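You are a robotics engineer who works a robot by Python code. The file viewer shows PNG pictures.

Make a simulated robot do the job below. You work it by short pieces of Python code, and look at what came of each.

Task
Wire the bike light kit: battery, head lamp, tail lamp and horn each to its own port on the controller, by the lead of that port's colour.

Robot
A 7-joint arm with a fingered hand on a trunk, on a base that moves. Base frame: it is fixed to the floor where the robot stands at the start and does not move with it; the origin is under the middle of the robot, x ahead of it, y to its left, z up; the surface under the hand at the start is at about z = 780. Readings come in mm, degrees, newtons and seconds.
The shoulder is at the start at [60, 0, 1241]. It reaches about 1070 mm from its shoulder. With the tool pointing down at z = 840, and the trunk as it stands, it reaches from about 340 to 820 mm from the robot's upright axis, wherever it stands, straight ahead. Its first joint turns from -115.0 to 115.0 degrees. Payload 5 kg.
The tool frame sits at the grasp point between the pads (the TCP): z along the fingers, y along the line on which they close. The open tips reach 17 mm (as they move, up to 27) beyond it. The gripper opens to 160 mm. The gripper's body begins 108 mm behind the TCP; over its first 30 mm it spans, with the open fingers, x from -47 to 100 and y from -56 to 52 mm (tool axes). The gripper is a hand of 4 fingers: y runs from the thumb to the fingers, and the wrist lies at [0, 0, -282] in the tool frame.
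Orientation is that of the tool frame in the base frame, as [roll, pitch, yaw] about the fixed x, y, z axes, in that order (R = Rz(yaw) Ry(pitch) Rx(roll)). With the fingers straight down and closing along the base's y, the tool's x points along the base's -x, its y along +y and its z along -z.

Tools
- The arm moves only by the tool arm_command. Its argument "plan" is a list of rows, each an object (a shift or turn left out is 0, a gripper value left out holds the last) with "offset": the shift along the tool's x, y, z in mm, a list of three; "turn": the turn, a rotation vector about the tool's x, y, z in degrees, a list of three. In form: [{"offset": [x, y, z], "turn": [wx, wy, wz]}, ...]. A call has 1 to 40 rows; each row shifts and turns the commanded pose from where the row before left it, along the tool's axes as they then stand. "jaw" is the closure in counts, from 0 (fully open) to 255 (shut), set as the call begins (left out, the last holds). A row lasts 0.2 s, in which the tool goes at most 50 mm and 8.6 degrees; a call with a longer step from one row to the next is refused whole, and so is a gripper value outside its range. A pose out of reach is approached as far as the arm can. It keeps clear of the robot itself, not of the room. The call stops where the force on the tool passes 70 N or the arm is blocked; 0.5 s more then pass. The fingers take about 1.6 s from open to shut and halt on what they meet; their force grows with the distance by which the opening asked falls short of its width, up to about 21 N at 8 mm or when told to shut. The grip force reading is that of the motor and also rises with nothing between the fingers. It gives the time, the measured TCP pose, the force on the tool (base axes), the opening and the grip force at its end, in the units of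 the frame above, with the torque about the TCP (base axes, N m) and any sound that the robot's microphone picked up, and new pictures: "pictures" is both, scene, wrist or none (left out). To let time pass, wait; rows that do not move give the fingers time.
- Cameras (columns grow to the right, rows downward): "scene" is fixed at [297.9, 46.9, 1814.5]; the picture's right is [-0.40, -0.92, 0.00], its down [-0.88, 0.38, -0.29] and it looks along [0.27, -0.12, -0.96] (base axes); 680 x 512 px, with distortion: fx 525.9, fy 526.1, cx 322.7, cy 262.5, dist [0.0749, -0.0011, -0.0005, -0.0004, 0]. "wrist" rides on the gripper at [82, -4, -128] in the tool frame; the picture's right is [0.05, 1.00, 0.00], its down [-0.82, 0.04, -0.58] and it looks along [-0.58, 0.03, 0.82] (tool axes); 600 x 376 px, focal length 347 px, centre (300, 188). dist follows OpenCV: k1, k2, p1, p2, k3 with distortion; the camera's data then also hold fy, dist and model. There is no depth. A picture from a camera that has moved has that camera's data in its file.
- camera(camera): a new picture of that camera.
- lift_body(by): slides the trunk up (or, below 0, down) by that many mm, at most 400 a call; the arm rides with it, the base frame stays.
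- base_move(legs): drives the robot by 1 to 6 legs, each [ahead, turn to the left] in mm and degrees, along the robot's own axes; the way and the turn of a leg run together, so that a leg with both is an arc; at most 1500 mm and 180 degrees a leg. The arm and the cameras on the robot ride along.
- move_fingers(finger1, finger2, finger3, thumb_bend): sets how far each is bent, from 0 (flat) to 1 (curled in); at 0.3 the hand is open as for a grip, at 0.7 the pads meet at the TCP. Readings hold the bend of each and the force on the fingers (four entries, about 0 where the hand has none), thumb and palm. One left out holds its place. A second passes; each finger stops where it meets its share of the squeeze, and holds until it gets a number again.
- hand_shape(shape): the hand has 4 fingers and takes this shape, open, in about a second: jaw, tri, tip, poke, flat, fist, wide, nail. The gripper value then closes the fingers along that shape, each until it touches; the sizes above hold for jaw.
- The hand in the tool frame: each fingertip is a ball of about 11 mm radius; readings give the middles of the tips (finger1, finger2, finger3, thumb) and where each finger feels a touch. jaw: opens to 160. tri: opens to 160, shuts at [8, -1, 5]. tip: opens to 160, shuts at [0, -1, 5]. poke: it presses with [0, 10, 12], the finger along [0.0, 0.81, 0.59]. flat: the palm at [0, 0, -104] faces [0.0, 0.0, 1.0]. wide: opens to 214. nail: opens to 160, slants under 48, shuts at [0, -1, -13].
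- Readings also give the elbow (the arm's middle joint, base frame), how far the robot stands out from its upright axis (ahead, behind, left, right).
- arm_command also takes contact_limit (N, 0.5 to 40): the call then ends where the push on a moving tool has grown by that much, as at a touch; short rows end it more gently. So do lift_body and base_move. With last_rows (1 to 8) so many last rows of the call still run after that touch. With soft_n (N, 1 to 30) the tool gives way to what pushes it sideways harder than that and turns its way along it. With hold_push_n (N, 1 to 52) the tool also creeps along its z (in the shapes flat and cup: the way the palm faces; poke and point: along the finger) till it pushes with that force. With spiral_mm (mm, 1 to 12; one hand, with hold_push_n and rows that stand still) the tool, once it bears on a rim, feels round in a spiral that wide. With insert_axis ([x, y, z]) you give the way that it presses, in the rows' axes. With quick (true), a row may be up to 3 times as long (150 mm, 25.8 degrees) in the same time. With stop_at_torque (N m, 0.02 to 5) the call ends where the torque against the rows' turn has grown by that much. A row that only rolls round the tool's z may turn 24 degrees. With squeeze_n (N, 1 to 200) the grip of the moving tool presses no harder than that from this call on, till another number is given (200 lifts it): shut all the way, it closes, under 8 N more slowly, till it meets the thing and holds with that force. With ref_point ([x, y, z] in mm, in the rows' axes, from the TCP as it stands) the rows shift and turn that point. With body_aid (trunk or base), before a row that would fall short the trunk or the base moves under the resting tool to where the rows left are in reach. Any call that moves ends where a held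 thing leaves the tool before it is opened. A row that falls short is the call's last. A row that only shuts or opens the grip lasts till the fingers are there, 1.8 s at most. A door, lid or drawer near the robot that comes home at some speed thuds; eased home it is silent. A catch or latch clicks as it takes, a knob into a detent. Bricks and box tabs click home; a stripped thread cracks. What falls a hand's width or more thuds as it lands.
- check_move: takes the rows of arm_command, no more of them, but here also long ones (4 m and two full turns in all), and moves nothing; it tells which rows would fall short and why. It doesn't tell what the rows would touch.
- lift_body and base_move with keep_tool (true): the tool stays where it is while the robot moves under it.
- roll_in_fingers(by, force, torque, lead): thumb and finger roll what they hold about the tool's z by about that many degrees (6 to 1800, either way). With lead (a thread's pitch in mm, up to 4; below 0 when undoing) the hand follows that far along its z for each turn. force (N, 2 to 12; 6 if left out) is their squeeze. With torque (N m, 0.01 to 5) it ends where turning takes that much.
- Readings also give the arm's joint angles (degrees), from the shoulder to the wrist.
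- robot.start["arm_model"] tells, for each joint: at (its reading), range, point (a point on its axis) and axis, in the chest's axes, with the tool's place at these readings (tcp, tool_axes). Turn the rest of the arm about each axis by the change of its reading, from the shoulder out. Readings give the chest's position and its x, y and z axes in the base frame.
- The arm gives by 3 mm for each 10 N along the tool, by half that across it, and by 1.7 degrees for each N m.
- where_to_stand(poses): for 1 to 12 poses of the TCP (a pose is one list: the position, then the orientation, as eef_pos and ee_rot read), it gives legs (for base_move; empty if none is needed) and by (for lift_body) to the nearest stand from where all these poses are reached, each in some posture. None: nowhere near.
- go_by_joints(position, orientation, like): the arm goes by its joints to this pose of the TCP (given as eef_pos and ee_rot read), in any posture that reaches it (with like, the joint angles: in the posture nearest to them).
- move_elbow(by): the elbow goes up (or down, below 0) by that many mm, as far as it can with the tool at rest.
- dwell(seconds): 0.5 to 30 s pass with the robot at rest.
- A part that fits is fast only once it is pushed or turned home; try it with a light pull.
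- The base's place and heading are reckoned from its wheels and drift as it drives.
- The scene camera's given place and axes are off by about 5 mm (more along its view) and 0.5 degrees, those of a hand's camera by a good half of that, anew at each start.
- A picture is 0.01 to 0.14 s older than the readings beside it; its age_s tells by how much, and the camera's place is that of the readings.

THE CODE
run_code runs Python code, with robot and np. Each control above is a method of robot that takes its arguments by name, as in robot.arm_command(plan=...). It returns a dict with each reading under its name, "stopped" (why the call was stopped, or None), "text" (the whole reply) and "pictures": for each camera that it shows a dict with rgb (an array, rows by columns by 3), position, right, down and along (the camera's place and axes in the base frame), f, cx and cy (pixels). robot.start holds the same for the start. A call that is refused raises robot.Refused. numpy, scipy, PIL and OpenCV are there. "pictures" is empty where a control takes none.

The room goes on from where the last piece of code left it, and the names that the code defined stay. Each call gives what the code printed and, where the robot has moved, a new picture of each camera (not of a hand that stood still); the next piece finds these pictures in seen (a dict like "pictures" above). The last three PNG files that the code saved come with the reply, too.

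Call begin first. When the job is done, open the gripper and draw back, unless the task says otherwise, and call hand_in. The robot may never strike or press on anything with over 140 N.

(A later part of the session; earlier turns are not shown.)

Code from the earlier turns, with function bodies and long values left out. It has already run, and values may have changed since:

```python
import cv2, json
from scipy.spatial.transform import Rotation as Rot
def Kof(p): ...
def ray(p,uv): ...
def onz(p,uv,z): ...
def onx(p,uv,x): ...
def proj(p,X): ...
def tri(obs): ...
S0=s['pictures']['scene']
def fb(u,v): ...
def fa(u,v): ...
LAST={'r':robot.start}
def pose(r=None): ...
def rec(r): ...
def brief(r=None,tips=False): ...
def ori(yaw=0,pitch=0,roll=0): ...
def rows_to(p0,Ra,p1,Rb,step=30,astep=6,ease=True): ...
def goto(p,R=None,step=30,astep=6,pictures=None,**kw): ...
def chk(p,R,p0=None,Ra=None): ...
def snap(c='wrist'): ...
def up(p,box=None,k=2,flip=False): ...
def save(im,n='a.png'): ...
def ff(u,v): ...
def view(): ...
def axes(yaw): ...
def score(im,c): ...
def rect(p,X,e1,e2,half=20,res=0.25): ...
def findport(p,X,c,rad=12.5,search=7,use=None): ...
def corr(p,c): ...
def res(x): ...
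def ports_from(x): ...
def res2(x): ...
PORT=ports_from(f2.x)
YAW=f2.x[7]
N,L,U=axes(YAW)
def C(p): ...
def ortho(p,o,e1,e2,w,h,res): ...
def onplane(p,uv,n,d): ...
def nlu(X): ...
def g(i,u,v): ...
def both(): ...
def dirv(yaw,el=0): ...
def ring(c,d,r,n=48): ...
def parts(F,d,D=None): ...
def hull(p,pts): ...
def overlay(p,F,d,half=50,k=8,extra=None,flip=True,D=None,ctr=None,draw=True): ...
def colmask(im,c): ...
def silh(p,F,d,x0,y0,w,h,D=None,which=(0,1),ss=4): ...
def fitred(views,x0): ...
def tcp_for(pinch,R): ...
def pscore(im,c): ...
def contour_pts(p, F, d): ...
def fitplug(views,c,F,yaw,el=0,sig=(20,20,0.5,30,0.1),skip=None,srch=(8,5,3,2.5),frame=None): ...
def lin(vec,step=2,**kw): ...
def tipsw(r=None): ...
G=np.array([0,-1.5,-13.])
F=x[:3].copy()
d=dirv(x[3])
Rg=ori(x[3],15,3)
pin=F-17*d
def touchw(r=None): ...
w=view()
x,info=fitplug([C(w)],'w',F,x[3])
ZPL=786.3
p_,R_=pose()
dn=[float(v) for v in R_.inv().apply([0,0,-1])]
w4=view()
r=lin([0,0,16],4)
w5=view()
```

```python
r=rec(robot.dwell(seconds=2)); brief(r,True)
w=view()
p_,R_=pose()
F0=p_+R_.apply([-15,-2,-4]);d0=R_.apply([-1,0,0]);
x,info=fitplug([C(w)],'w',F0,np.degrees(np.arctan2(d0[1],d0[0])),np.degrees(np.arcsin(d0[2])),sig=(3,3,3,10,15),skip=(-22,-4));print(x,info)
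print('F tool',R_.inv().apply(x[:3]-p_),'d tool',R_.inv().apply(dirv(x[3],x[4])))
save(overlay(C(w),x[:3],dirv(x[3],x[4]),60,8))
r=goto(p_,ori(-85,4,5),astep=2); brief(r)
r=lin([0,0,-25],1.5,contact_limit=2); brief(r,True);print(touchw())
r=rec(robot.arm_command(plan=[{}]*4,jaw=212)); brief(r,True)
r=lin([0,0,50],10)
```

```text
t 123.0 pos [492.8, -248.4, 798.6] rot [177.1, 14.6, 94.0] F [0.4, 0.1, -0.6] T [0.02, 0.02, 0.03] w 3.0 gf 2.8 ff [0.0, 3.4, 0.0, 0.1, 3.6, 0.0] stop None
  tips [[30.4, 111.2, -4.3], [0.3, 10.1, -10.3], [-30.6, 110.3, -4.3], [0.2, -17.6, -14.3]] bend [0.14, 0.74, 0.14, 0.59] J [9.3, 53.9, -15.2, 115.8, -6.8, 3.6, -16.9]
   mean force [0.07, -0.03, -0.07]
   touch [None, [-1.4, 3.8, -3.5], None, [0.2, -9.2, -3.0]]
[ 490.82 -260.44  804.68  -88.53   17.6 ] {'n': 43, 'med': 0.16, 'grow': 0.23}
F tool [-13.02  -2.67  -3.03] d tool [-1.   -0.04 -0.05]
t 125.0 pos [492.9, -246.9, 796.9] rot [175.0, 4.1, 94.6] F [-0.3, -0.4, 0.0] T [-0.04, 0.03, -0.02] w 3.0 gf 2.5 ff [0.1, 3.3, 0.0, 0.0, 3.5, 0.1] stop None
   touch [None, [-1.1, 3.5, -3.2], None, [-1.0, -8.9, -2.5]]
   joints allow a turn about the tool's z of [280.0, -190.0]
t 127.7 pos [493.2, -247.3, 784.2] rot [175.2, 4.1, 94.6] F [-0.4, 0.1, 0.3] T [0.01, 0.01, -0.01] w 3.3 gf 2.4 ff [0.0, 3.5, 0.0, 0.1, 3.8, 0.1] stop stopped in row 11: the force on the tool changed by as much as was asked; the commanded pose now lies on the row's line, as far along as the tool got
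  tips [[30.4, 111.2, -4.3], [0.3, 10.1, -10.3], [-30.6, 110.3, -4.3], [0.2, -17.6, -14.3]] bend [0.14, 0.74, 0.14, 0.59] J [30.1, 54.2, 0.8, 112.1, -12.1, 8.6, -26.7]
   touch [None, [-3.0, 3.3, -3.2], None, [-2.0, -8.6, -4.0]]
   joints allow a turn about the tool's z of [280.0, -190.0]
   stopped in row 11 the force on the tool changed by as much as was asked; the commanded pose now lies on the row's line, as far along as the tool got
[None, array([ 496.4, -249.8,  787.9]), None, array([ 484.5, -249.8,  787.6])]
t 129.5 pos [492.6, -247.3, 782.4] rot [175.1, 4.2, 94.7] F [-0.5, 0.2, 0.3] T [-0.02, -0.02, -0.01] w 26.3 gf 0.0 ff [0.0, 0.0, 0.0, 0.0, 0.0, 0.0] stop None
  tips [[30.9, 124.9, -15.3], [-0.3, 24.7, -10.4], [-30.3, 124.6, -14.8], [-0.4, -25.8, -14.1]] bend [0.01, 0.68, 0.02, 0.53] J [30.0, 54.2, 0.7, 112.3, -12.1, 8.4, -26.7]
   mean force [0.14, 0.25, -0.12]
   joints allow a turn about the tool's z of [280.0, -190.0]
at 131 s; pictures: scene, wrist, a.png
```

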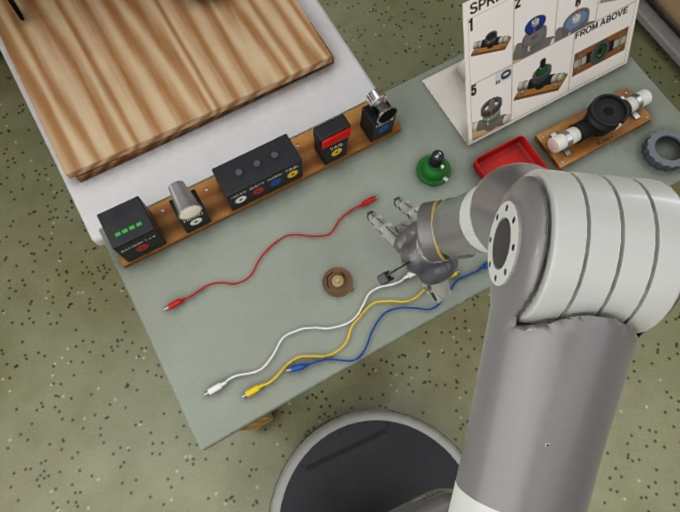

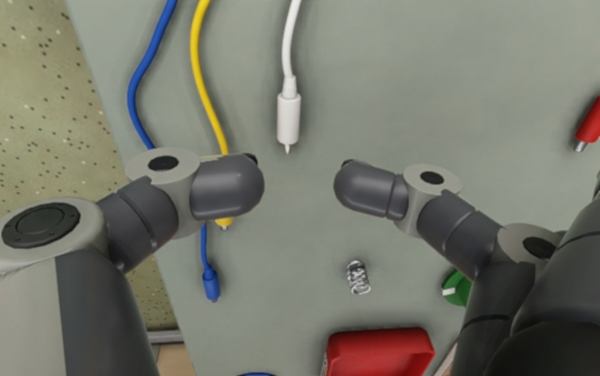

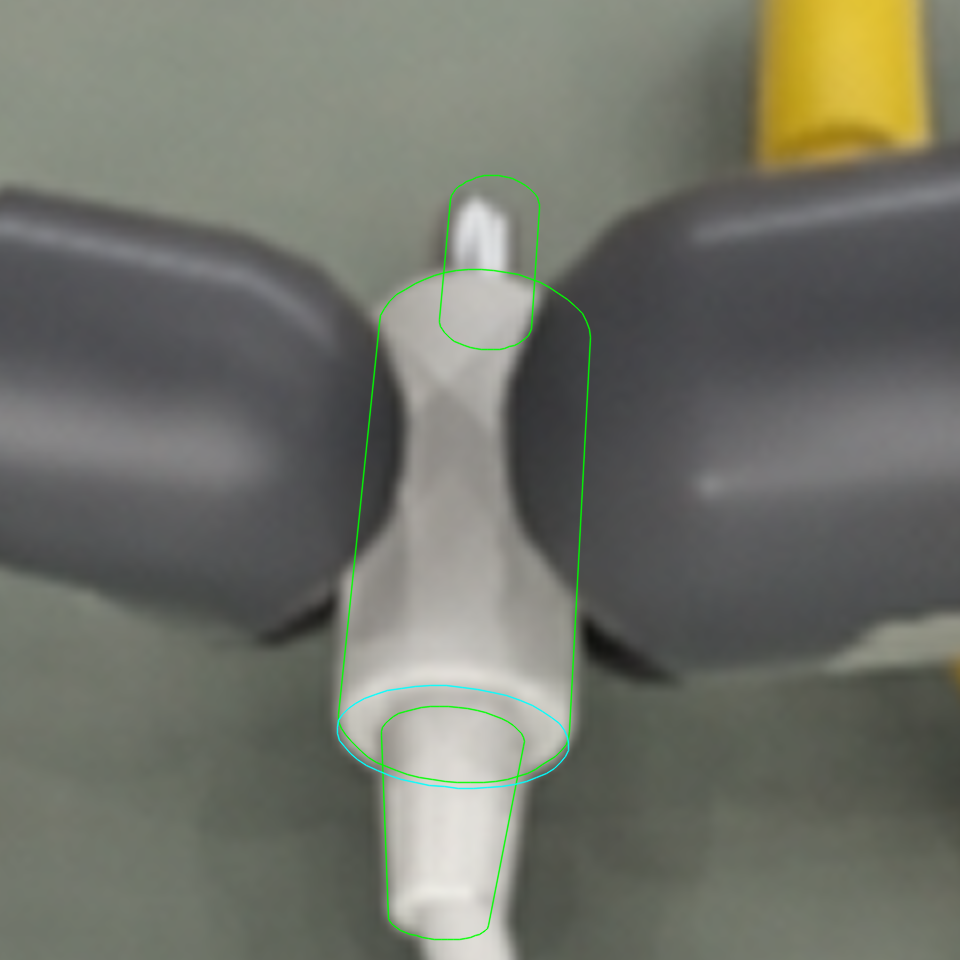

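```python
r=goto([520,-200,1000],ori(-40,10,0))
Rv=ori(20,90,0)
print(chk([720,-30,1300],Rv))
r=goto([640,-100,1150],ori(10,45,0)); brief(r,True)
r=goto([720,-30,1300],Rv); brief(r,True)
r=rec(robot.arm_command(plan=[{}]*3,jaw=240)); r=rec(robot.dwell(seconds=1)); brief(r,True)
HS=[]
def sview():
    p=snap('scene');p['tcp']=pose();p['tips']=np.array(LAST['r']['fingertips']);return p
HS.append(sview())
print(chk([720,-30,1300],ori(20,90,80)));print(chk([720,-30,1300],ori(20,90,-80)))
```

```text
every row is in reach
fingertips at the last pose, as now bent (base frame): [[661.0, 82.0, 1269.0], [700.0, -11.0, 1299.0], [662.0, 81.0, 1329.0], [714.0, -59.0, 1298.0]]
t 136.4 pos [638.7, -99.7, 1148.3] rot [179.7, 45.1, -170.1] F [0.1, -0.9, 0.2] T [0.01, 0.01, -0.04] w 26.3 gf 0.1 ff [0.0, 0.0, 0.1, 0.0, 0.1, 0.0] stop None
  tips [[30.9, 124.9, -15.3], [-0.3, 24.7, -10.4], [-30.3, 124.6, -14.8], [-0.4, -25.8, -14.1]] bend [0.01, 0.68, 0.02, 0.53] J [79.3, 24.8, 68.2, 127.0, -21.0, 3.3, -102.6]
   joints allow a turn about the tool's z of [360.0, -120.0]
t 138.8 pos [720.9, -30.4, 1299.0] rot [127.9, 89.8, 147.7] F [-0.1, 0.1, -0.3] T [-0.02, -0.03, -0.06] w 26.3 gf 0.0 ff [0.0, 0.0, 0.0, 0.0, 0.0, 0.1] stop None
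  tips [[30.9, 124.9, -15.3], [-0.3, 24.7, -10.4], [-30.3, 124.6, -14.8], [-0.4, -25.8, -14.1]] bend [0.01, 0.68, 0.02, 0.53] J [80.6, 50.5, 78.5, 127.0, -24.2, -38.6, -103.0]
   joints allow a turn about the tool's z of [220.0, -110.0]
t 141.5 pos [721.1, -30.6, 1299.0] rot [106.8, 89.9, 126.6] F [0.8, -0.7, 0.1] T [-0.01, 0.0, 0.01] w 9.3 gf 0.0 ff [0.1, 0.1, 0.0, 0.1, 0.0, 0.1] stop None
  tips [[30.1, 123.0, -13.8], [-0.1, 14.9, -11.5], [-30.1, 125.4, -14.5], [-0.7, -17.6, -13.7]] bend [0.02, 0.73, 0.01, 0.58] J [80.6, 50.5, 78.5, 127.0, -24.2, -38.7, -103.0]
   mean force [-0.03, -0.09, 0.09]
every row is in reach
fingertips at the last pose, as now bent (base frame): [[689.0, 14.0, 1416.0], [707.0, -31.0, 1315.0], [708.0, -41.0, 1429.0], [707.0, -37.0, 1283.0]]
every row is in reach
fingertips at the last pose, as now bent (base frame): [[710.0, -42.0, 1174.0], [707.0, -31.0, 1286.0], [687.0, 13.0, 1183.0], [707.0, -37.0, 1318.0]]
at 141 s; pictures: scene, wrist
```

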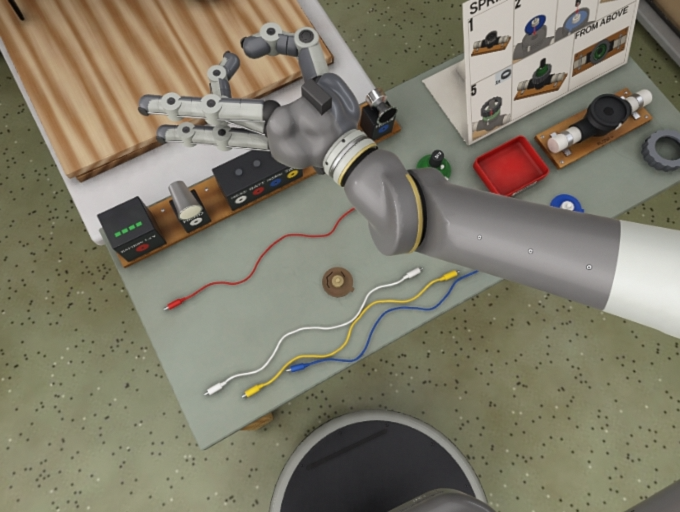

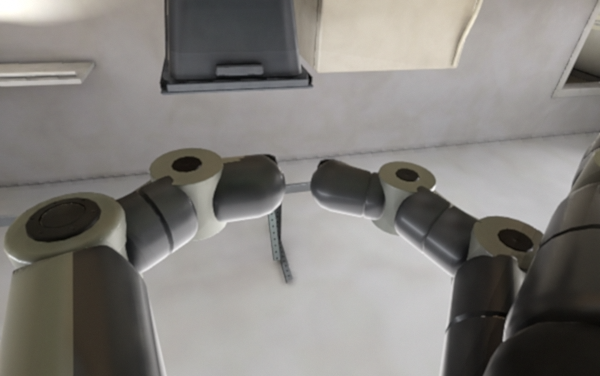

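```python
cen=np.array([610,-80,1300.]);v=cen-S0['position'];v/=np.linalg.norm(v)
z=np.array([0.9,0.35,0.]);z-=v*(z@v);z/=np.linalg.norm(z)
def Rfrom(x,z): return Rot.from_matrix(np.stack([x,np.cross(z,x),z],1))
Rf=Rfrom(v,z); Rs=Rfrom(np.cross(v,z),z); Rs2=Rfrom(-np.cross(v,z),z)
pt=cen+z*70
print(chk(pt,Rf))
def gridview(p,o,e1,e2,r1,r2,res=0.3):
    pp,R=p['tcp'];a=np.arange(r1[0],r1[1],res);b=np.arange(r2[0],r2[1],res);A,B=np.meshgrid(a,b)
    pts=pp+R.apply(np.array(o)+A.reshape(-1,1)*np.array(e1)+B.reshape(-1,1)*np.array(e2))
    uv=proj(p,pts).reshape(*A.shape,2).astype(np.float32);im=cv2.remap(p['rgb'],uv[...,0],uv[...,1],cv2.INTER_CUBIC)
    ov=im.copy()
    for t in range(-300,300,20):
        if r1[0]<t<r1[1]: X=int((t-r1[0])/res);cv2.line(ov,(X,0),(X,im.shape[0]),(0,255,255) if t else (255,0,0),1);cv2.putText(im,str(t),(X+2,12),0,0.4,(255,255,0))
        if r2[0]<t<r2[1]: Y=int((t-r2[0])/res);cv2.line(ov,(0,Y),(im.shape[1],Y),(0,255,255) if t else (255,0,0),1);cv2.putText(im,str(t),(2,Y-2),0,0.4,(255,255,0))
    return cv2.addWeighted(im,0.7,ov,0.3,0)
r=goto(pt,Rf); r=rec(robot.dwell(seconds=0.5)); brief(r,True); HS.append(sview())
save(gridview(HS[-1],[-20,0,0],[0,1,0],[0,0,1],(-130,150),(-260,30)),'a.png')
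print(chk(pt,Rs)); print(chk(pt,Rs2))
```

```text
every row is in reach
fingertips at the last pose, as now bent (base frame): [[629.0, 46.0, 1246.0], [650.0, -39.0, 1316.0], [596.0, 59.0, 1294.0], [660.0, -67.0, 1328.0]]
t 144.0 pos [664.7, -45.9, 1326.0] rot [-48.8, 56.9, -22.4] F [-0.6, -0.5, 0.9] T [-0.04, 0.02, 0.04] w 9.3 gf 0.0 ff [0.0, 0.0, 0.0, 0.0, 0.0, 0.0] stop None
  tips [[30.1, 123.0, -13.8], [-0.1, 14.9, -11.5], [-30.1, 125.4, -14.5], [-0.7, -17.6, -13.7]] bend [0.02, 0.73, 0.01, 0.58] J [85.1, 64.6, 73.4, 126.4, -58.4, -56.9, -104.7]
   mean force [-0.14, 0.23, 0.25]
every row is in reach
fingertips at the last pose, as now bent (base frame): [[728.0, -103.0, 1231.0], [664.0, -55.0, 1309.0], [708.0, -53.0, 1203.0], [645.0, -49.0, 1335.0]]
every row is in reach
fingertips at the last pose, as now bent (base frame): [[582.0, -1.0, 1411.0], [649.0, -49.0, 1334.0], [600.0, -53.0, 1437.0], [664.0, -56.0, 1305.0]]
at 144 s; pictures: scene, wrist, a.png
```

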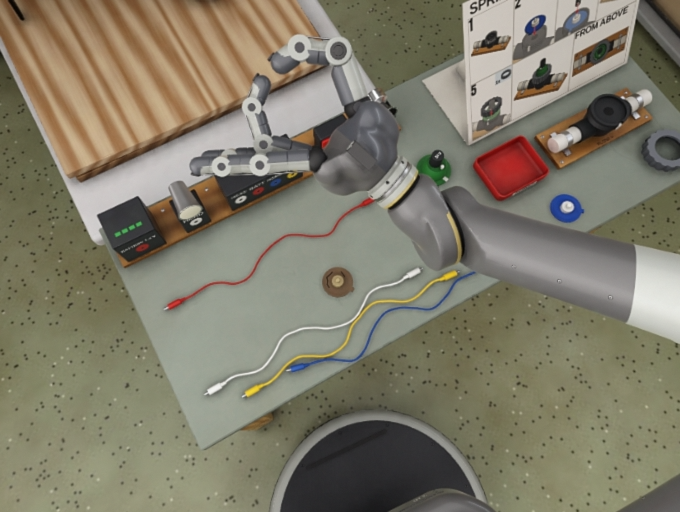

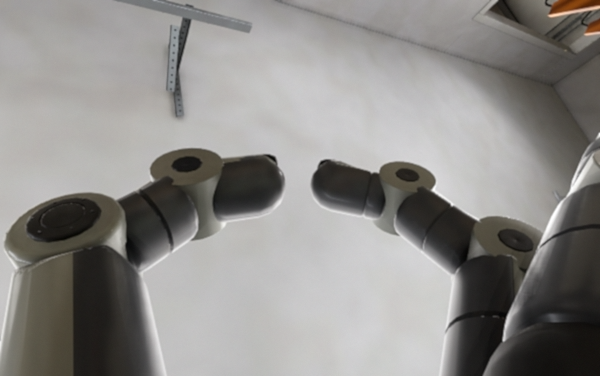

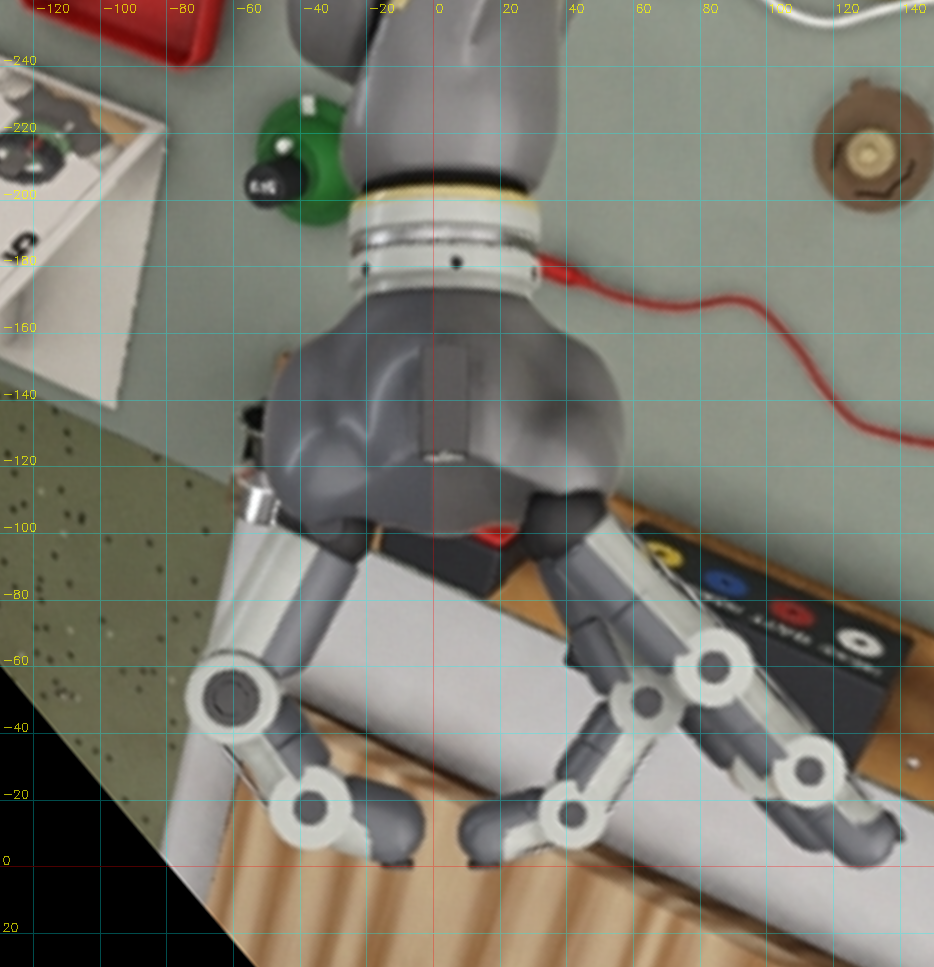

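```python
r=goto(pt,Rs); r=rec(robot.dwell(seconds=0.5)); brief(r,True); HS.append(sview())
save(gridview(HS[-1],[0,0,0],[1,0,0],[0,0,1],(-130,150),(-260,30)),'a.png')
```

```text
t 148.4 pos [666.0, -45.8, 1327.1] rot [-66.3, -24.4, -68.5] F [-0.6, 0.5, 0.7] T [0.01, -0.01, 0.0] w 9.3 gf 0.0 ff [0.0, 0.0, 0.0, 0.0, 0.0, 0.0] stop None
  tips [[30.1, 123.0, -13.8], [-0.1, 14.9, -11.5], [-30.1, 125.4, -14.5], [-0.7, -17.6, -13.7]] bend [0.02, 0.73, 0.01, 0.58] J [68.3, 40.5, 49.0, 125.9, -38.8, -88.7, -172.5]
   mean force [-0.16, -0.18, -0.12]
at 148 s; pictures: scene, wrist, a.png
```

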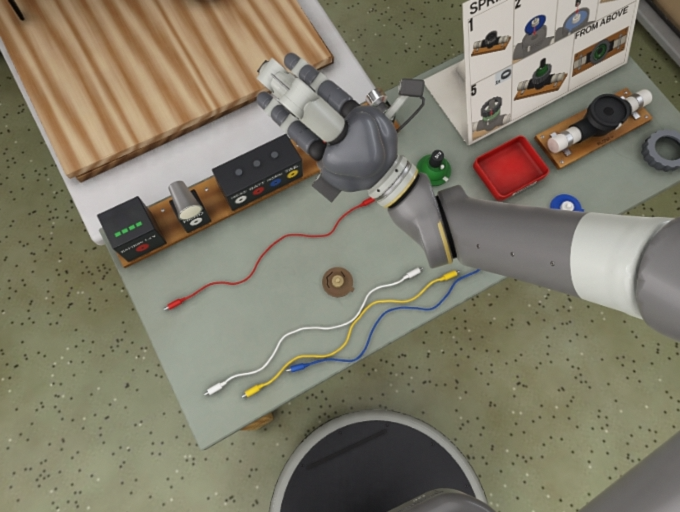

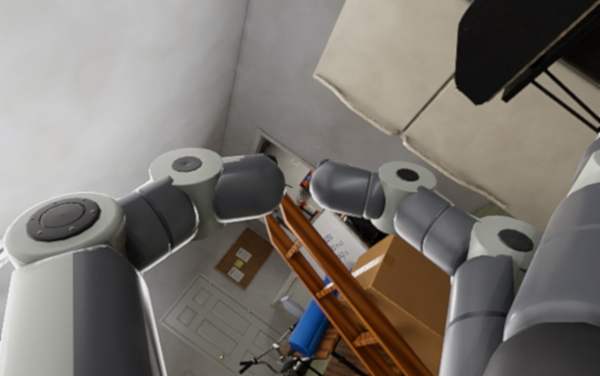

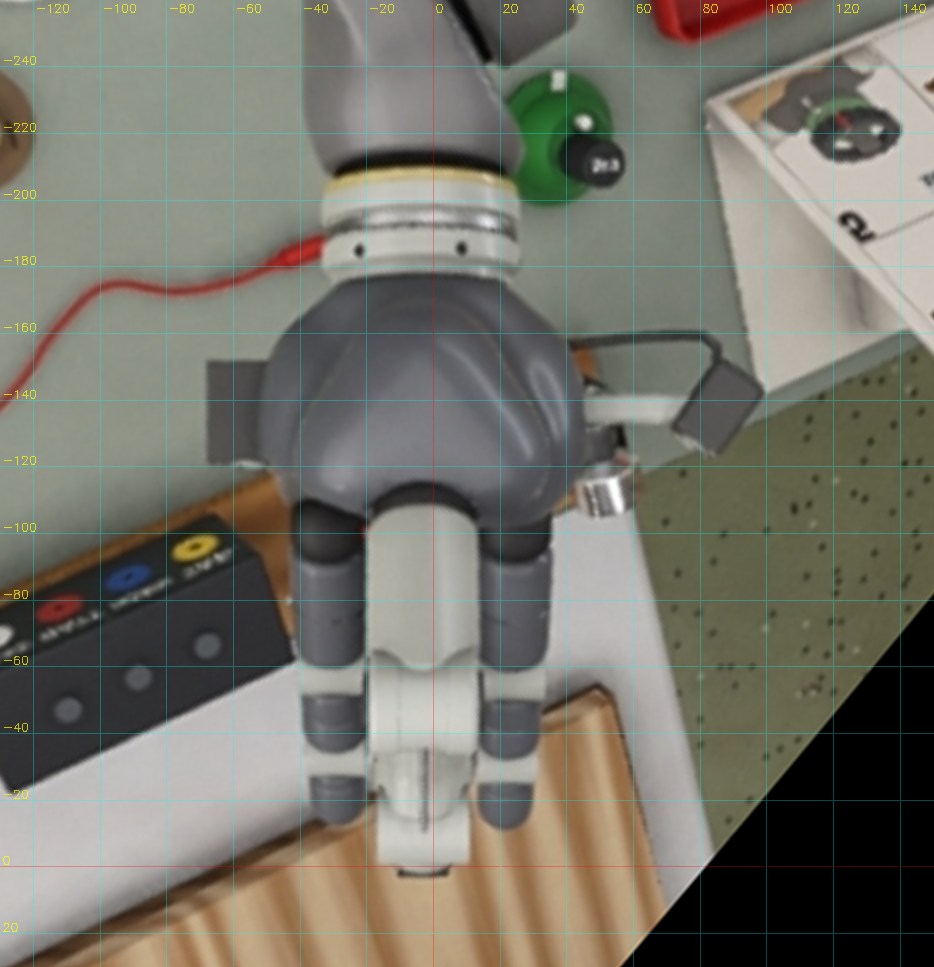

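```python
r=goto(pt,Rf); r=goto([640,-50,1150],ori(10,45,0)); brief(r,True)
r=rec(robot.arm_command(plan=[{}]*3,jaw=215))
r=goto([600,120,1000],ori(30,0,0)); brief(r,True)
Rg=ori(94,0,4)
print(chk(tcp_for([622,212,850],Rg),Rg))
r=goto(tcp_for([622,205,900],Rg),Rg); brief(r,True)
r=goto(tcp_for([622,212,830],Rg),Rg,step=20); brief(r,True)
w=view()
x,info=fitplug([C(w)],'r',[622,231,ZPL],94);print(x,info)
save(overlay(C(w),x[:3],dirv(x[3]),80,5))
```

```text
t 156.0 pos [639.2, -48.6, 1149.2] rot [-179.9, 45.1, -169.6] F [-0.3, -0.7, -0.3] T [-0.01, 0.01, -0.02] w 9.3 gf 0.1 ff [0.0, 0.1, 0.0, 0.1, 0.0, 0.0] stop None
  tips [[30.1, 123.0, -13.8], [-0.1, 14.9, -11.5], [-30.1, 125.4, -14.5], [-0.7, -17.6, -13.7]] bend [0.02, 0.73, 0.01, 0.58] J [69.7, 19.1, 63.4, 129.1, -32.5, -0.4, -81.9]
   joints allow a turn about the tool's z of [360.0, -220.0]
t 159.7 pos [601.2, 118.6, 1000.7] rot [179.9, -0.1, -149.8] F [0.5, 0.8, -0.6] T [0.0, 0.0, 0.03] w 23.5 gf 0.0 ff [0.1, 0.0, 0.0, 0.0, 0.0, 0.0] stop None
  tips [[30.1, 123.0, -13.8], [0.8, 23.0, -11.7], [-30.1, 125.4, -14.5], [0.5, -25.7, -13.8]] bend [0.02, 0.69, 0.01, 0.54] J [19.7, 42.7, 42.7, 101.6, -52.2, 59.1, -96.4]
   joints allow a turn about the tool's z of [360.0, -80.0]
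every row is in reach
fingertips at the last pose, as now bent (base frame): [[500.0, 174.0, 859.0], [598.0, 211.0, 851.0], [494.0, 234.0, 861.0], [646.0, 214.0, 850.0]]
t 162.6 pos [619.6, 206.5, 886.2] rot [176.5, -0.1, -86.2] F [0.4, 0.0, -1.0] T [-0.01, -0.03, -0.01] w 23.5 gf 0.1 ff [0.0, 0.0, 0.0, 0.1, 0.1, 0.0] stop None
  tips [[30.1, 123.0, -13.8], [0.8, 23.0, -11.7], [-30.1, 125.4, -14.5], [0.5, -25.7, -13.8]] bend [0.02, 0.69, 0.01, 0.54] J [9.2, 62.7, 43.5, 87.5, -65.3, 63.2, -150.5]
   joints allow a turn about the tool's z of [360.0, -20.0]
t 164.3 pos [620.0, 210.4, 818.3] rot [175.9, 0.2, -86.2] F [-0.5, -0.4, -0.3] T [0.01, -0.02, -0.01] w 23.5 gf 0.1 ff [0.1, 0.1, 0.0, 0.0, 0.0, 0.0] stop None
  tips [[30.1, 123.0, -13.8], [0.8, 23.0, -11.7], [-30.1, 125.4, -14.5], [0.5, -25.7, -13.8]] bend [0.02, 0.69, 0.01, 0.54] J [6.9, 70.0, 41.1, 83.7, -67.5, 59.4, -148.4]
   joints allow a turn about the tool's z of [360.0, -20.0]
[623.37 230.92 786.3   95.81   0.  ] {'n': 120, 'med': 0.09, 'grow': -0.4}
at 164 s; pictures: scene, wrist, a.png
```

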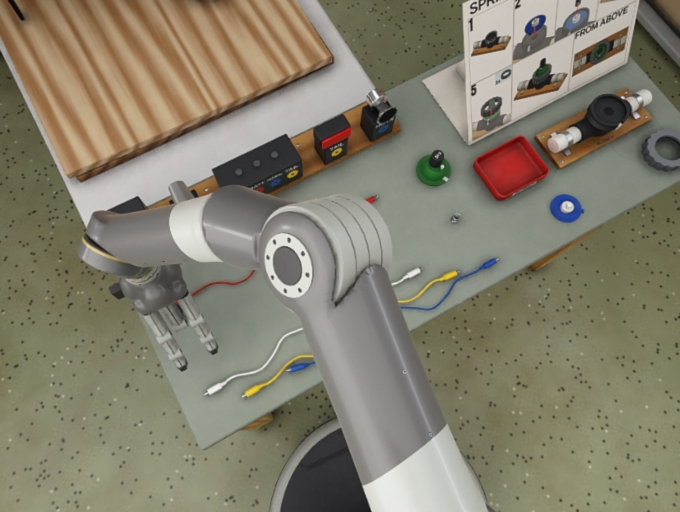

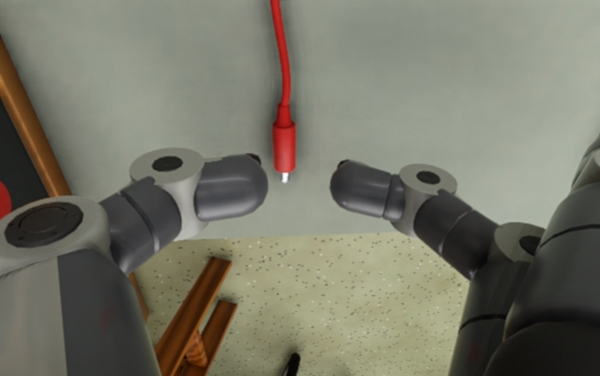

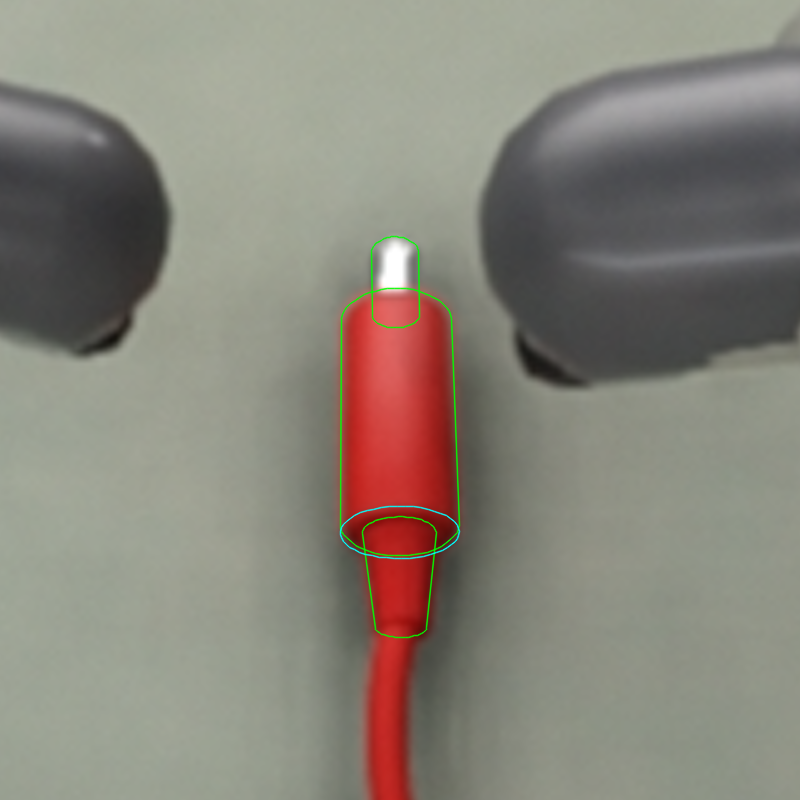

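```python
def intool(X):
    p_,R_=pose();return R_.inv().apply(np.array(X)-p_)
def descend(c,F,yaw,s=18,roll=4):
    d=dirv(yaw);Rg=ori(yaw,0,roll);pin=F-s*d
    r=goto(tcp_for([pin[0],pin[1],801],Rg),Rg,step=10,astep=3)
    w=view();x,info=fitplug([C(w)],c,F,yaw)
    p_,R_=pose();now=p_+R_.apply(G);want=x[:3]-s*dirv(x[3]);dl=want-now;dl[2]=0
    print('fit',x,info,'corr',dl)
    if np.linalg.norm(dl)>0.4: r=lin(dl,2)
    r=lin([0,0,-16],1,contact_limit=3); brief(r,True); print(touchw())
    w=view();x,info=fitplug([C(w)],c,x[:3],x[3]);print(x,info,'F tool',intool(x[:3]))
    return w,x
w,x=descend('r',x[:3].copy(),x[3])
save(overlay(C(w),x[:3],dirv(x[3]),80,5))
```

```text
fit [625.46 232.11 786.32  95.87   0.  ] {'n': 137, 'med': 0.06, 'grow': -0.15} corr [1.98 0.47 0.  ]
t 169.3 pos [624.9, 213.0, 780.2] rot [175.7, -0.1, -84.1] F [-0.1, -0.6, 1.3] T [0.01, -0.08, -0.01] w 24.3 gf 0.0 ff [0.0, 0.1, 0.0, 0.0, 2.2, 0.1] stop stopped in row 11: the force on the tool changed by as much as was asked; the commanded pose now lies on the row's line, as far along as the tool got
  tips [[30.1, 123.0, -13.8], [0.8, 23.0, -11.7], [-30.1, 125.4, -14.5], [0.5, -25.7, -13.8]] bend [0.02, 0.69, 0.01, 0.54] J [4.9, 74.3, 39.2, 79.9, -68.5, 58.1, -150.0]
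   touch [None, None, None, [0.2, -25.8, -2.7]]
   joints allow a turn about the tool's z of [360.0, -20.0]
   stopped in row 11 the force on the tool changed by as much as was asked; the commanded pose now lies on the row's line, as far along as the tool got
[None, None, None, array([650.7, 215.5, 781. ])]
[624.25 230.06 786.33  95.92   0.  ] {'n': 144, 'med': 0.12, 'grow': -0.47} F tool [-17.03  -0.64  -6.22]
at 169 s; pictures: scene, wrist, a.png
```

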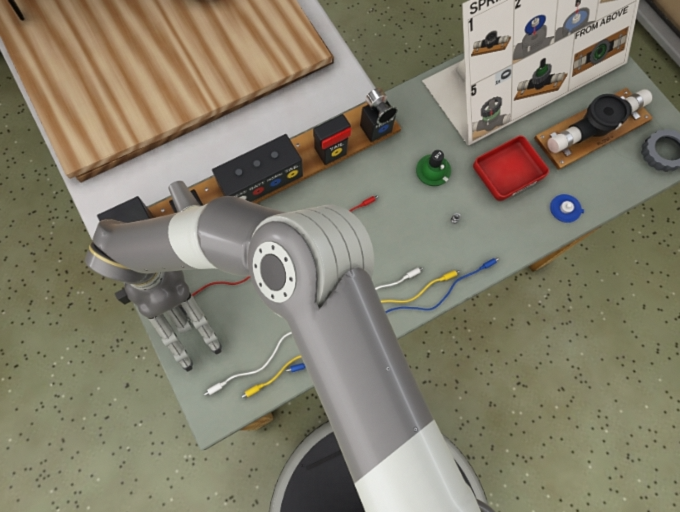

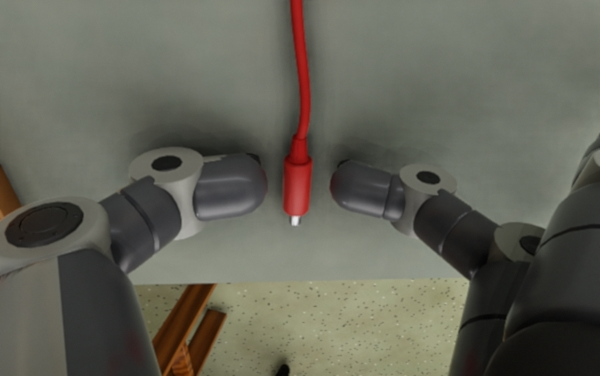

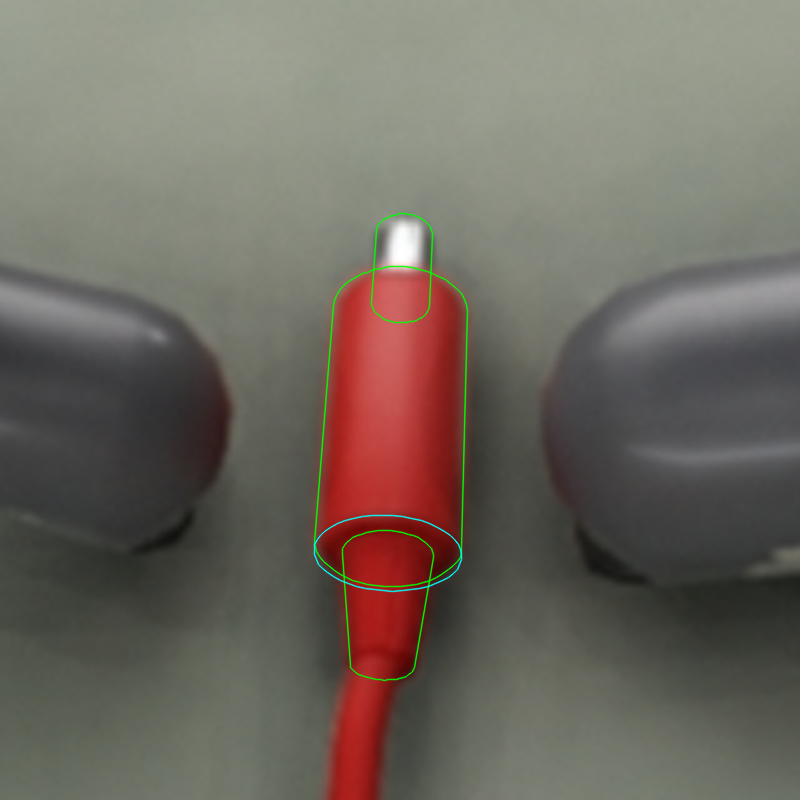

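```python
r=rec(robot.arm_command(plan=[{}]*10,jaw=255,squeeze_n=5,hold_push_n=4)); brief(r,True); print(touchw())
w4=view()
r=rec(robot.arm_command(plan=[{}]*5,squeeze_n=12)); brief(r,True); print(touchw())
w5=view()
r=lin([0,0,16],4); r=rec(robot.dwell(seconds=1)); brief(r,True)
w6=view()
save(np.hstack([up(w,(240,110,360,250),5,True) for w in (w4,w5,w6)]))
```

```text
t 172.9 pos [623.4, 213.6, 782.4] rot [175.1, -0.2, -84.1] F [-1.7, -0.9, 2.4] T [0.0, 0.26, 0.08] w 4.8 gf 4.9 ff [1.3, 3.2, 1.6, 0.1, 3.2, 0.1] stop None
  tips [[29.9, 102.4, 0.3], [0.2, 10.8, -12.1], [-29.1, 102.3, -0.5], [-0.2, -17.3, -14.2]] bend [0.21, 0.74, 0.21, 0.59] J [4.8, 74.5, 39.3, 79.4, -68.0, 58.9, -150.9]
   mean force [-0.8, -0.47, 4.88]
   touch [[30.1, 101.7, 9.6], [-0.3, 2.8, -8.2], [-30.4, 103.3, 7.9], [0.0, -6.5, -9.3]]
   joints allow a turn about the tool's z of [360.0, -20.0]
[array([524.9, 173.2, 781.6]), array([621.3, 213.7, 790.8]), array([517.2, 233.2, 783.2]), array([630.6, 214.4, 791.1])]
t 174.3 pos [623.6, 213.6, 782.1] rot [175.7, -0.2, -84.1] F [-0.4, -0.5, 3.8] T [0.04, 0.01, 0.0] w 4.7 gf 4.8 ff [0.0, 5.5, 0.1, 0.0, 3.8, 0.0] stop None
  tips [[30.3, 113.6, -6.5], [0.2, 10.8, -12.1], [-30.8, 112.0, -4.5], [-0.2, -16.2, -14.6]] bend [0.11, 0.74, 0.13, 0.87] J [4.8, 74.3, 39.2, 80.0, -68.3, 58.1, -150.0]
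   mean force [-0.43, -0.32, 3.23]
   touch [None, [0.4, 3.0, -8.9], None, [0.5, -7.6, -9.6]]
   joints allow a turn about the tool's z of [360.0, -20.0]
[None, array([621.3, 213. , 791.2]), None, array([631.9, 214. , 791.1])]
t 176.6 pos [623.1, 213.4, 796.2] rot [175.7, -0.2, -84.1] F [-1.0, 0.5, 0.3] T [-0.01, 0.01, -0.03] w 0.9 gf 11.9 ff [0.1, 10.3, 0.0, 0.1, 10.4, 0.1] stop None
  tips [[30.2, 95.7, 4.0], [0.1, 10.0, -10.8], [-29.6, 95.3, 5.3], [0.6, -16.4, -13.8]] bend [0.26, 0.74, 0.26, 0.59] J [5.3, 72.5, 39.6, 81.1, -67.8, 58.8, -150.4]
   mean force [0.17, 0.1, -0.14]
   touch [None, [-0.9, 3.0, -3.8], None, [0.1, -7.8, -4.5]]
at 177 s; pictures: scene, wrist, a.png
```

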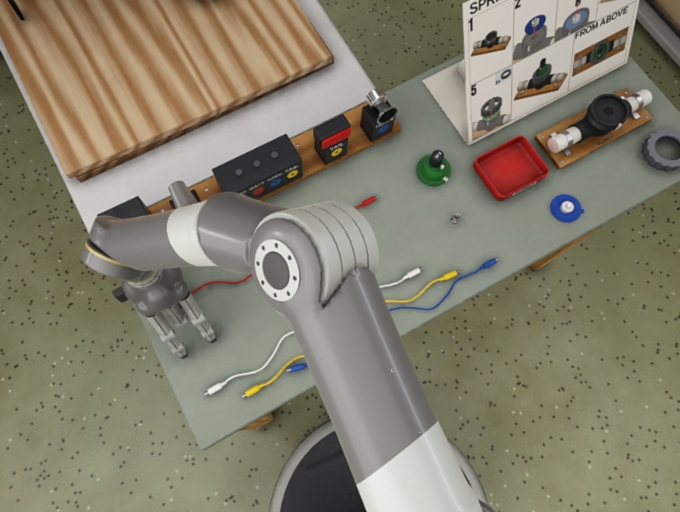

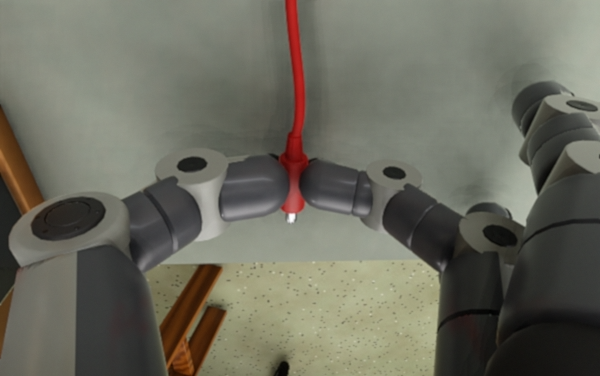

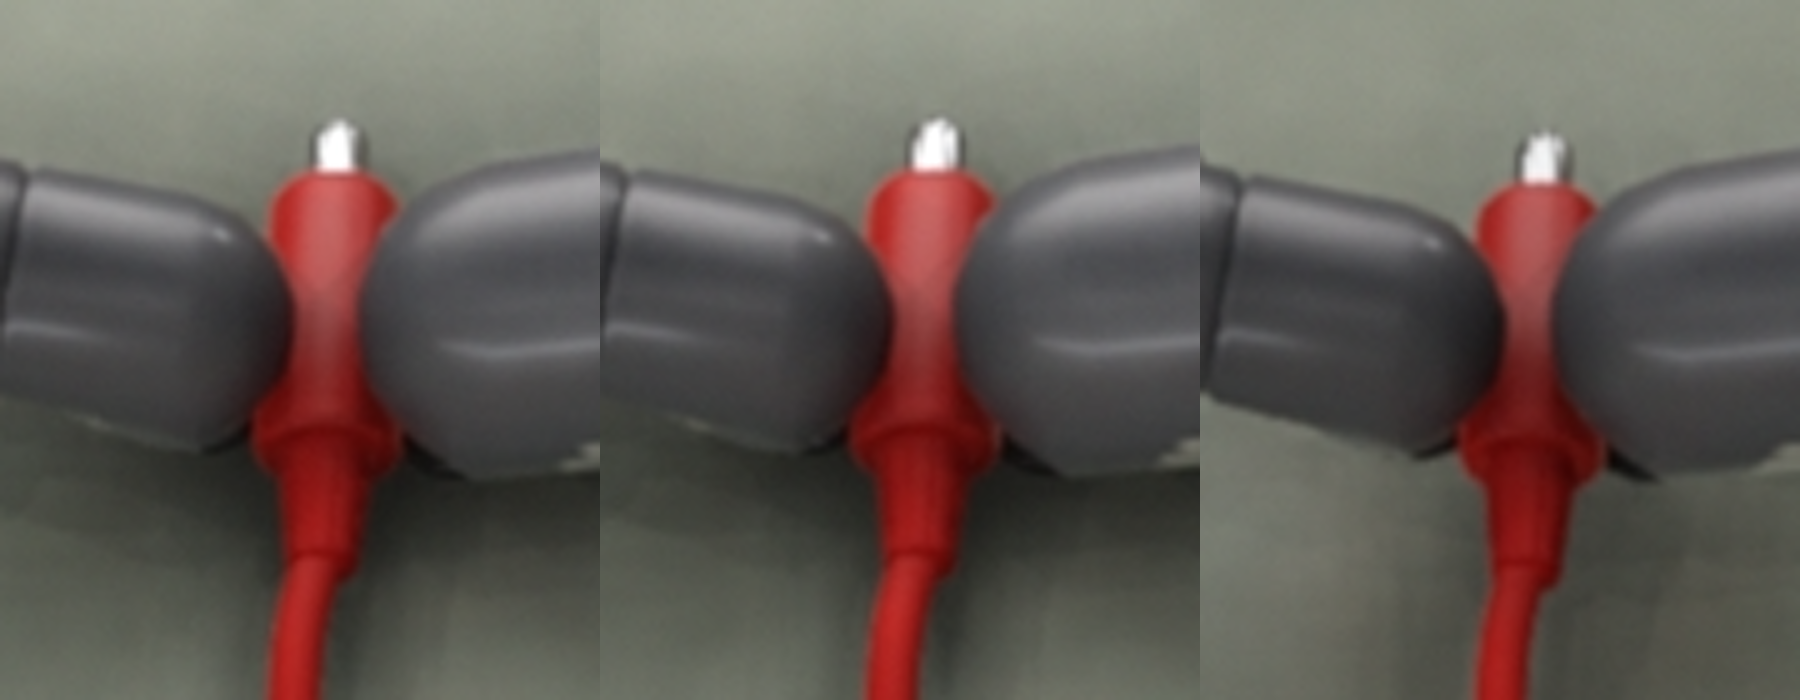

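```python
r=rec(robot.move_fingers(finger1=0,finger3=0)); brief(r,True)
r=rec(robot.dwell(seconds=3)); brief(r,True)
w7=view()
def fitheld(w,c,F0=(-17,-2,-4)):
    p_,R_=w['tcp'];d0=R_.apply([-1,0,0])
    x,info=fitplug([C(w)],c,p_+R_.apply(F0),np.degrees(np.arctan2(d0[1],d0[0])),np.degrees(np.arcsin(d0[2])),sig=(3,3,3,10,15),skip=(-23,-5),srch=(4,3,2.5))
    return x,info,R_.inv().apply(x[:3]-p_),R_.inv().apply(dirv(x[3],x[4]))
ims=[]
for w in (w6,w7):
    x,info,Ft,dt=fitheld(w,'r');print(x,info,Ft,dt);ims.append(overlay(C(w),x[:3],dirv(x[3],x[4]),55,8))
save(np.hstack(ims))
```

```text
t 177.5 pos [623.1, 213.4, 796.2] rot [175.7, -0.2, -84.1] F [-0.5, -0.5, 0.5] T [0.02, 0.03, 0.04] w 117.8 gf 10.1 ff [0.0, 10.6, 0.0, 0.1, 10.4, 0.0] stop None
  tips [[30.2, 113.1, -6.2], [0.1, 10.0, -10.8], [-30.6, 111.6, -4.5], [0.6, -16.4, -13.8]] bend [0.13, 0.74, 0.13, 0.59] J [5.3, 72.5, 39.6, 81.1, -67.8, 58.8, -150.4]
   mean force [-0.25, -0.1, 0.06]
   touch [None, [0.4, 2.8, -3.9], None, [-1.0, -7.9, -4.6]]
t 180.5 pos [623.1, 213.4, 796.1] rot [175.7, -0.2, -84.1] F [-0.2, -0.3, -0.1] T [-0.01, -0.02, 0.04] w 120.3 gf 10.7 ff [0.1, 10.6, 0.1, 0.0, 10.5, 0.0] stop None
  tips [[29.9, 114.6, -8.3], [0.1, 10.0, -10.8], [-29.3, 114.2, -7.5], [0.6, -16.4, -13.8]] bend [0.1, 0.74, 0.11, 0.59] J [5.3, 72.5, 39.6, 81.1, -67.8, 58.8, -150.4]
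   mean force [-0.13, 0.03, -0.18]
   touch [None, [-0.6, 2.7, -3.8], None, [-0.1, -8.5, -4.5]]
[624.75 230.79 800.15  95.39  -0.33] {'n': 61, 'med': 0.17, 'grow': -0.02} [-17.11  -3.12  -4.25] [-1.   -0.01  0.  ]
[624.79 230.8  800.1   95.35  -0.14] {'n': 63, 'med': 0.18, 'grow': 0.01} [-17.12  -3.15  -4.31] [-1.   -0.01 -0.  ]
at 181 s; pictures: scene, wrist, a.png
```

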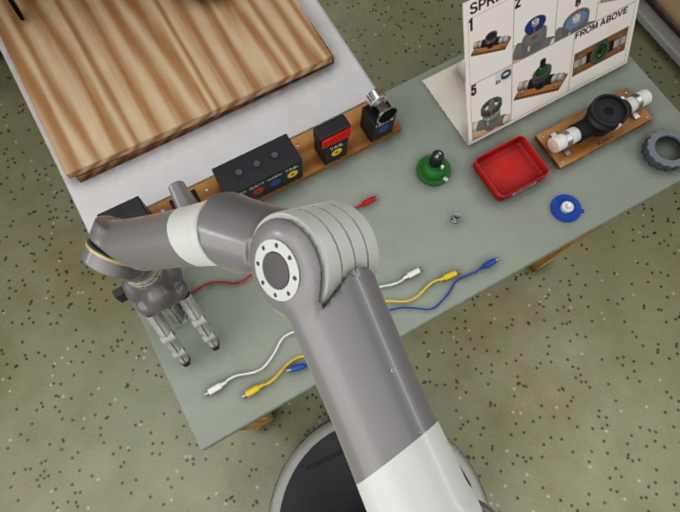

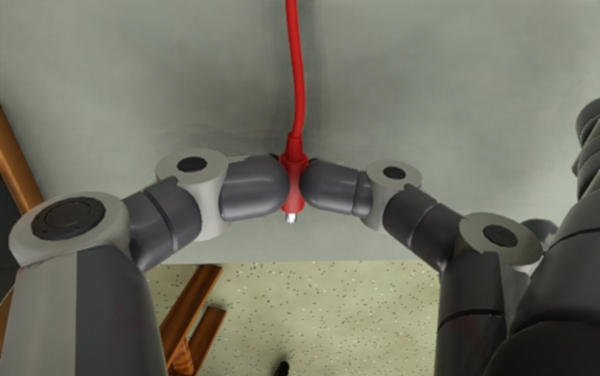

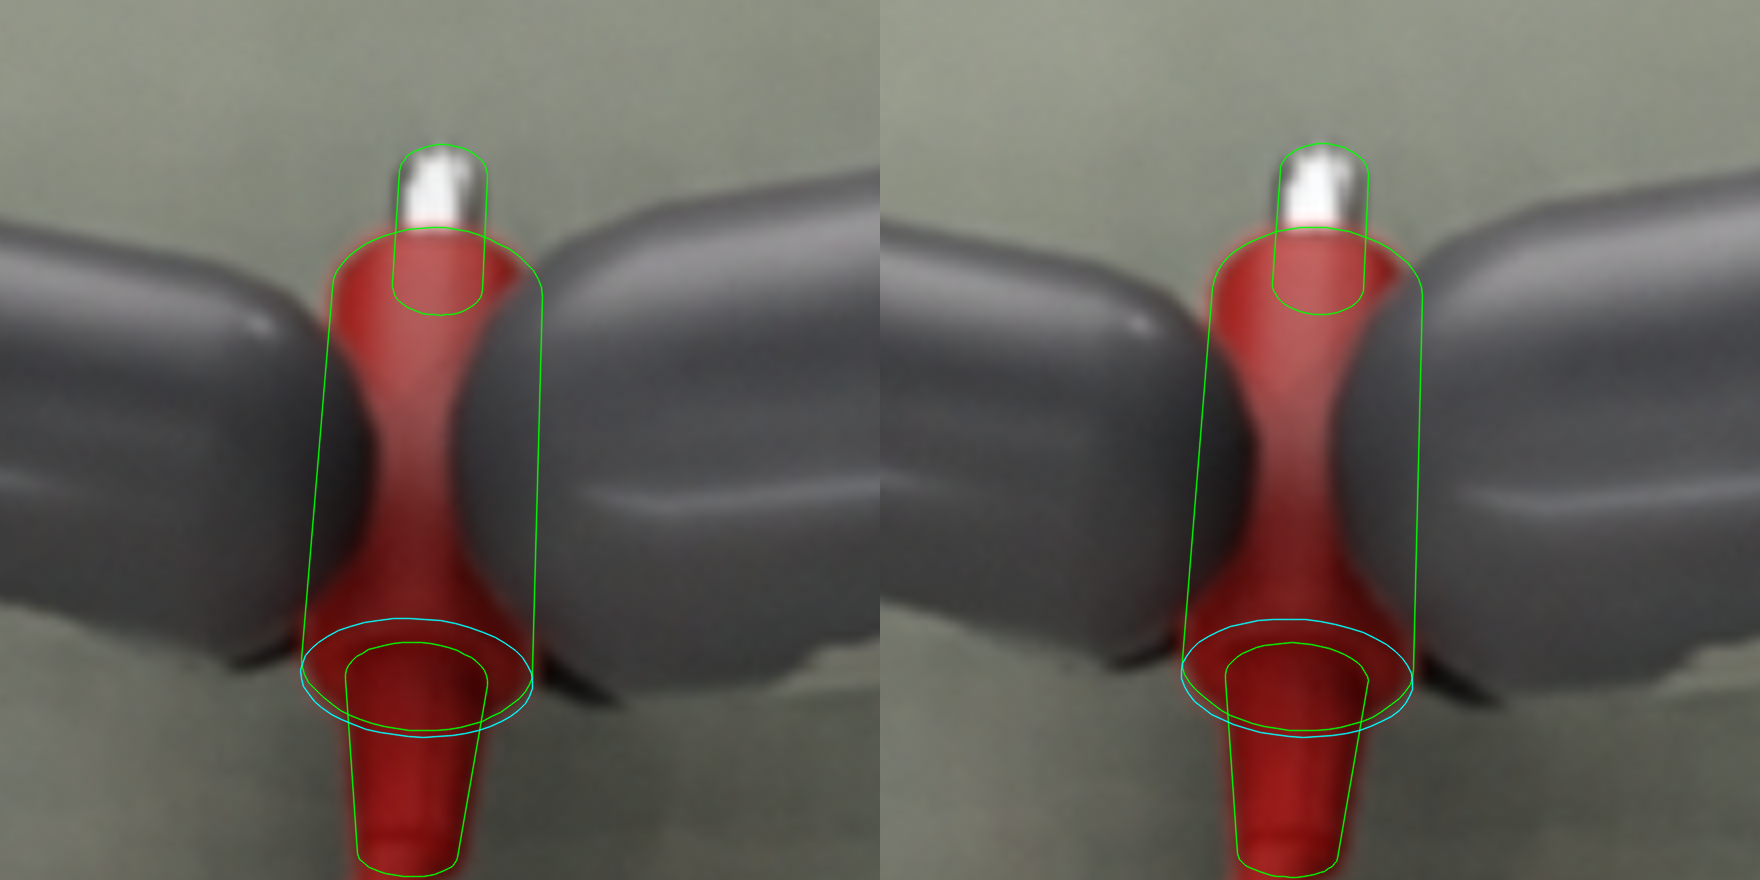

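```python
Ft=np.array([-17.1,-3.0,-4.3])
def tcpF(Fw,R): return np.array(Fw,float)-R.apply(Ft)
r=lin([0,0,45],12)
Ri=ori(YAW,0,8)
print(chk(tcpF(PORT['bat']-N*5,Ri),Ri))
r=goto([650,200,840],Ri,step=10,astep=5); brief(r,True)
r=goto(tcpF(PORT['bat']-N*45,Ri),Ri,step=12); brief(r)
r=goto(tcpF(PORT['bat']-N*22,Ri),Ri,step=6); r=rec(robot.dwell(seconds=0.5)); brief(r,True)
w=view()
x,info,Ft_,dt=fitheld(w,'r');print(x,info,Ft_,dt)
q,rad,inl,im,Xc=findport(C(w),PORT['bat'],'r',rad=12.9);print(rad,inl,nlu(Xc)-nlu(PORT['bat']))
save(overlay(C(w),x[:3],dirv(x[3],x[4]),80,6,extra=[ring(PORT['bat'],N,13),PORT['bat']]))
```

```text
every row is in reach
fingertips at the last pose, as now bent (base frame): [[682.0, 344.0, 851.0], [721.0, 242.0, 839.0], [741.0, 349.0, 850.0], [724.0, 216.0, 838.0]]
goto err 3.5 0.4
t 186.2 pos [650.6, 202.6, 842.2] rot [171.8, 0.3, -174.5] F [0.5, -0.7, -1.0] T [-0.04, -0.03, -0.01] w 120.3 gf 10.4 ff [0.0, 10.6, 0.0, 0.0, 10.8, 0.1] stop None
  tips [[29.9, 114.6, -8.3], [0.1, 10.0, -10.8], [-29.3, 114.2, -7.5], [0.6, -16.4, -13.8]] bend [0.1, 0.74, 0.11, 0.59] J [7.8, 64.0, 34.1, 85.6, -48.1, 46.4, -70.1]
   touch [None, [0.1, 2.2, -4.2], None, [-0.3, -7.9, -4.6]]
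   joints allow a turn about the tool's z of [320.0, -110.0]
t 187.8 pos [681.5, 228.8, 822.9] rot [172.5, 0.0, -174.9] F [-0.2, 0.1, -0.1] T [0.03, 0.01, 0.01] w 120.3 gf 10.9 ff [0.0, 10.7, 0.0, 0.1, 10.9, 0.1] stop None
   touch [None, [0.1, 2.7, -4.2], None, [0.5, -7.9, -4.8]]
   joints allow a turn about the tool's z of [310.0, -100.0]
t 189.9 pos [703.5, 230.6, 826.1] rot [171.6, -0.3, -174.8] F [0.1, -0.9, -0.5] T [-0.01, 0.02, 0.04] w 120.3 gf 11.3 ff [0.0, 10.7, 0.1, 0.1, 10.8, 0.1] stop None
  tips [[29.9, 114.6, -8.3], [0.1, 10.0, -10.8], [-29.3, 114.2, -7.5], [0.6, -16.4, -13.8]] bend [0.1, 0.74, 0.11, 0.59] J [2.6, 72.1, 34.0, 68.4, -47.8, 55.5, -77.2]
   mean force [0.07, -0.35, -0.19]
   touch [None, [0.1, 3.3, -4.3], None, [0.5, -8.4, -4.3]]
[721.26 230.53 829.93  12.69  -0.8 ] {'n': 33, 'med': 0.43, 'grow': -0.32} [-17.66  -1.09  -4.12] [-0.99  0.13  0.03]
12.857062910927421 0.9583333333333334 [ 0.   -1.35 -0.7 ]
at 190 s; pictures: scene, wrist, a.png
```

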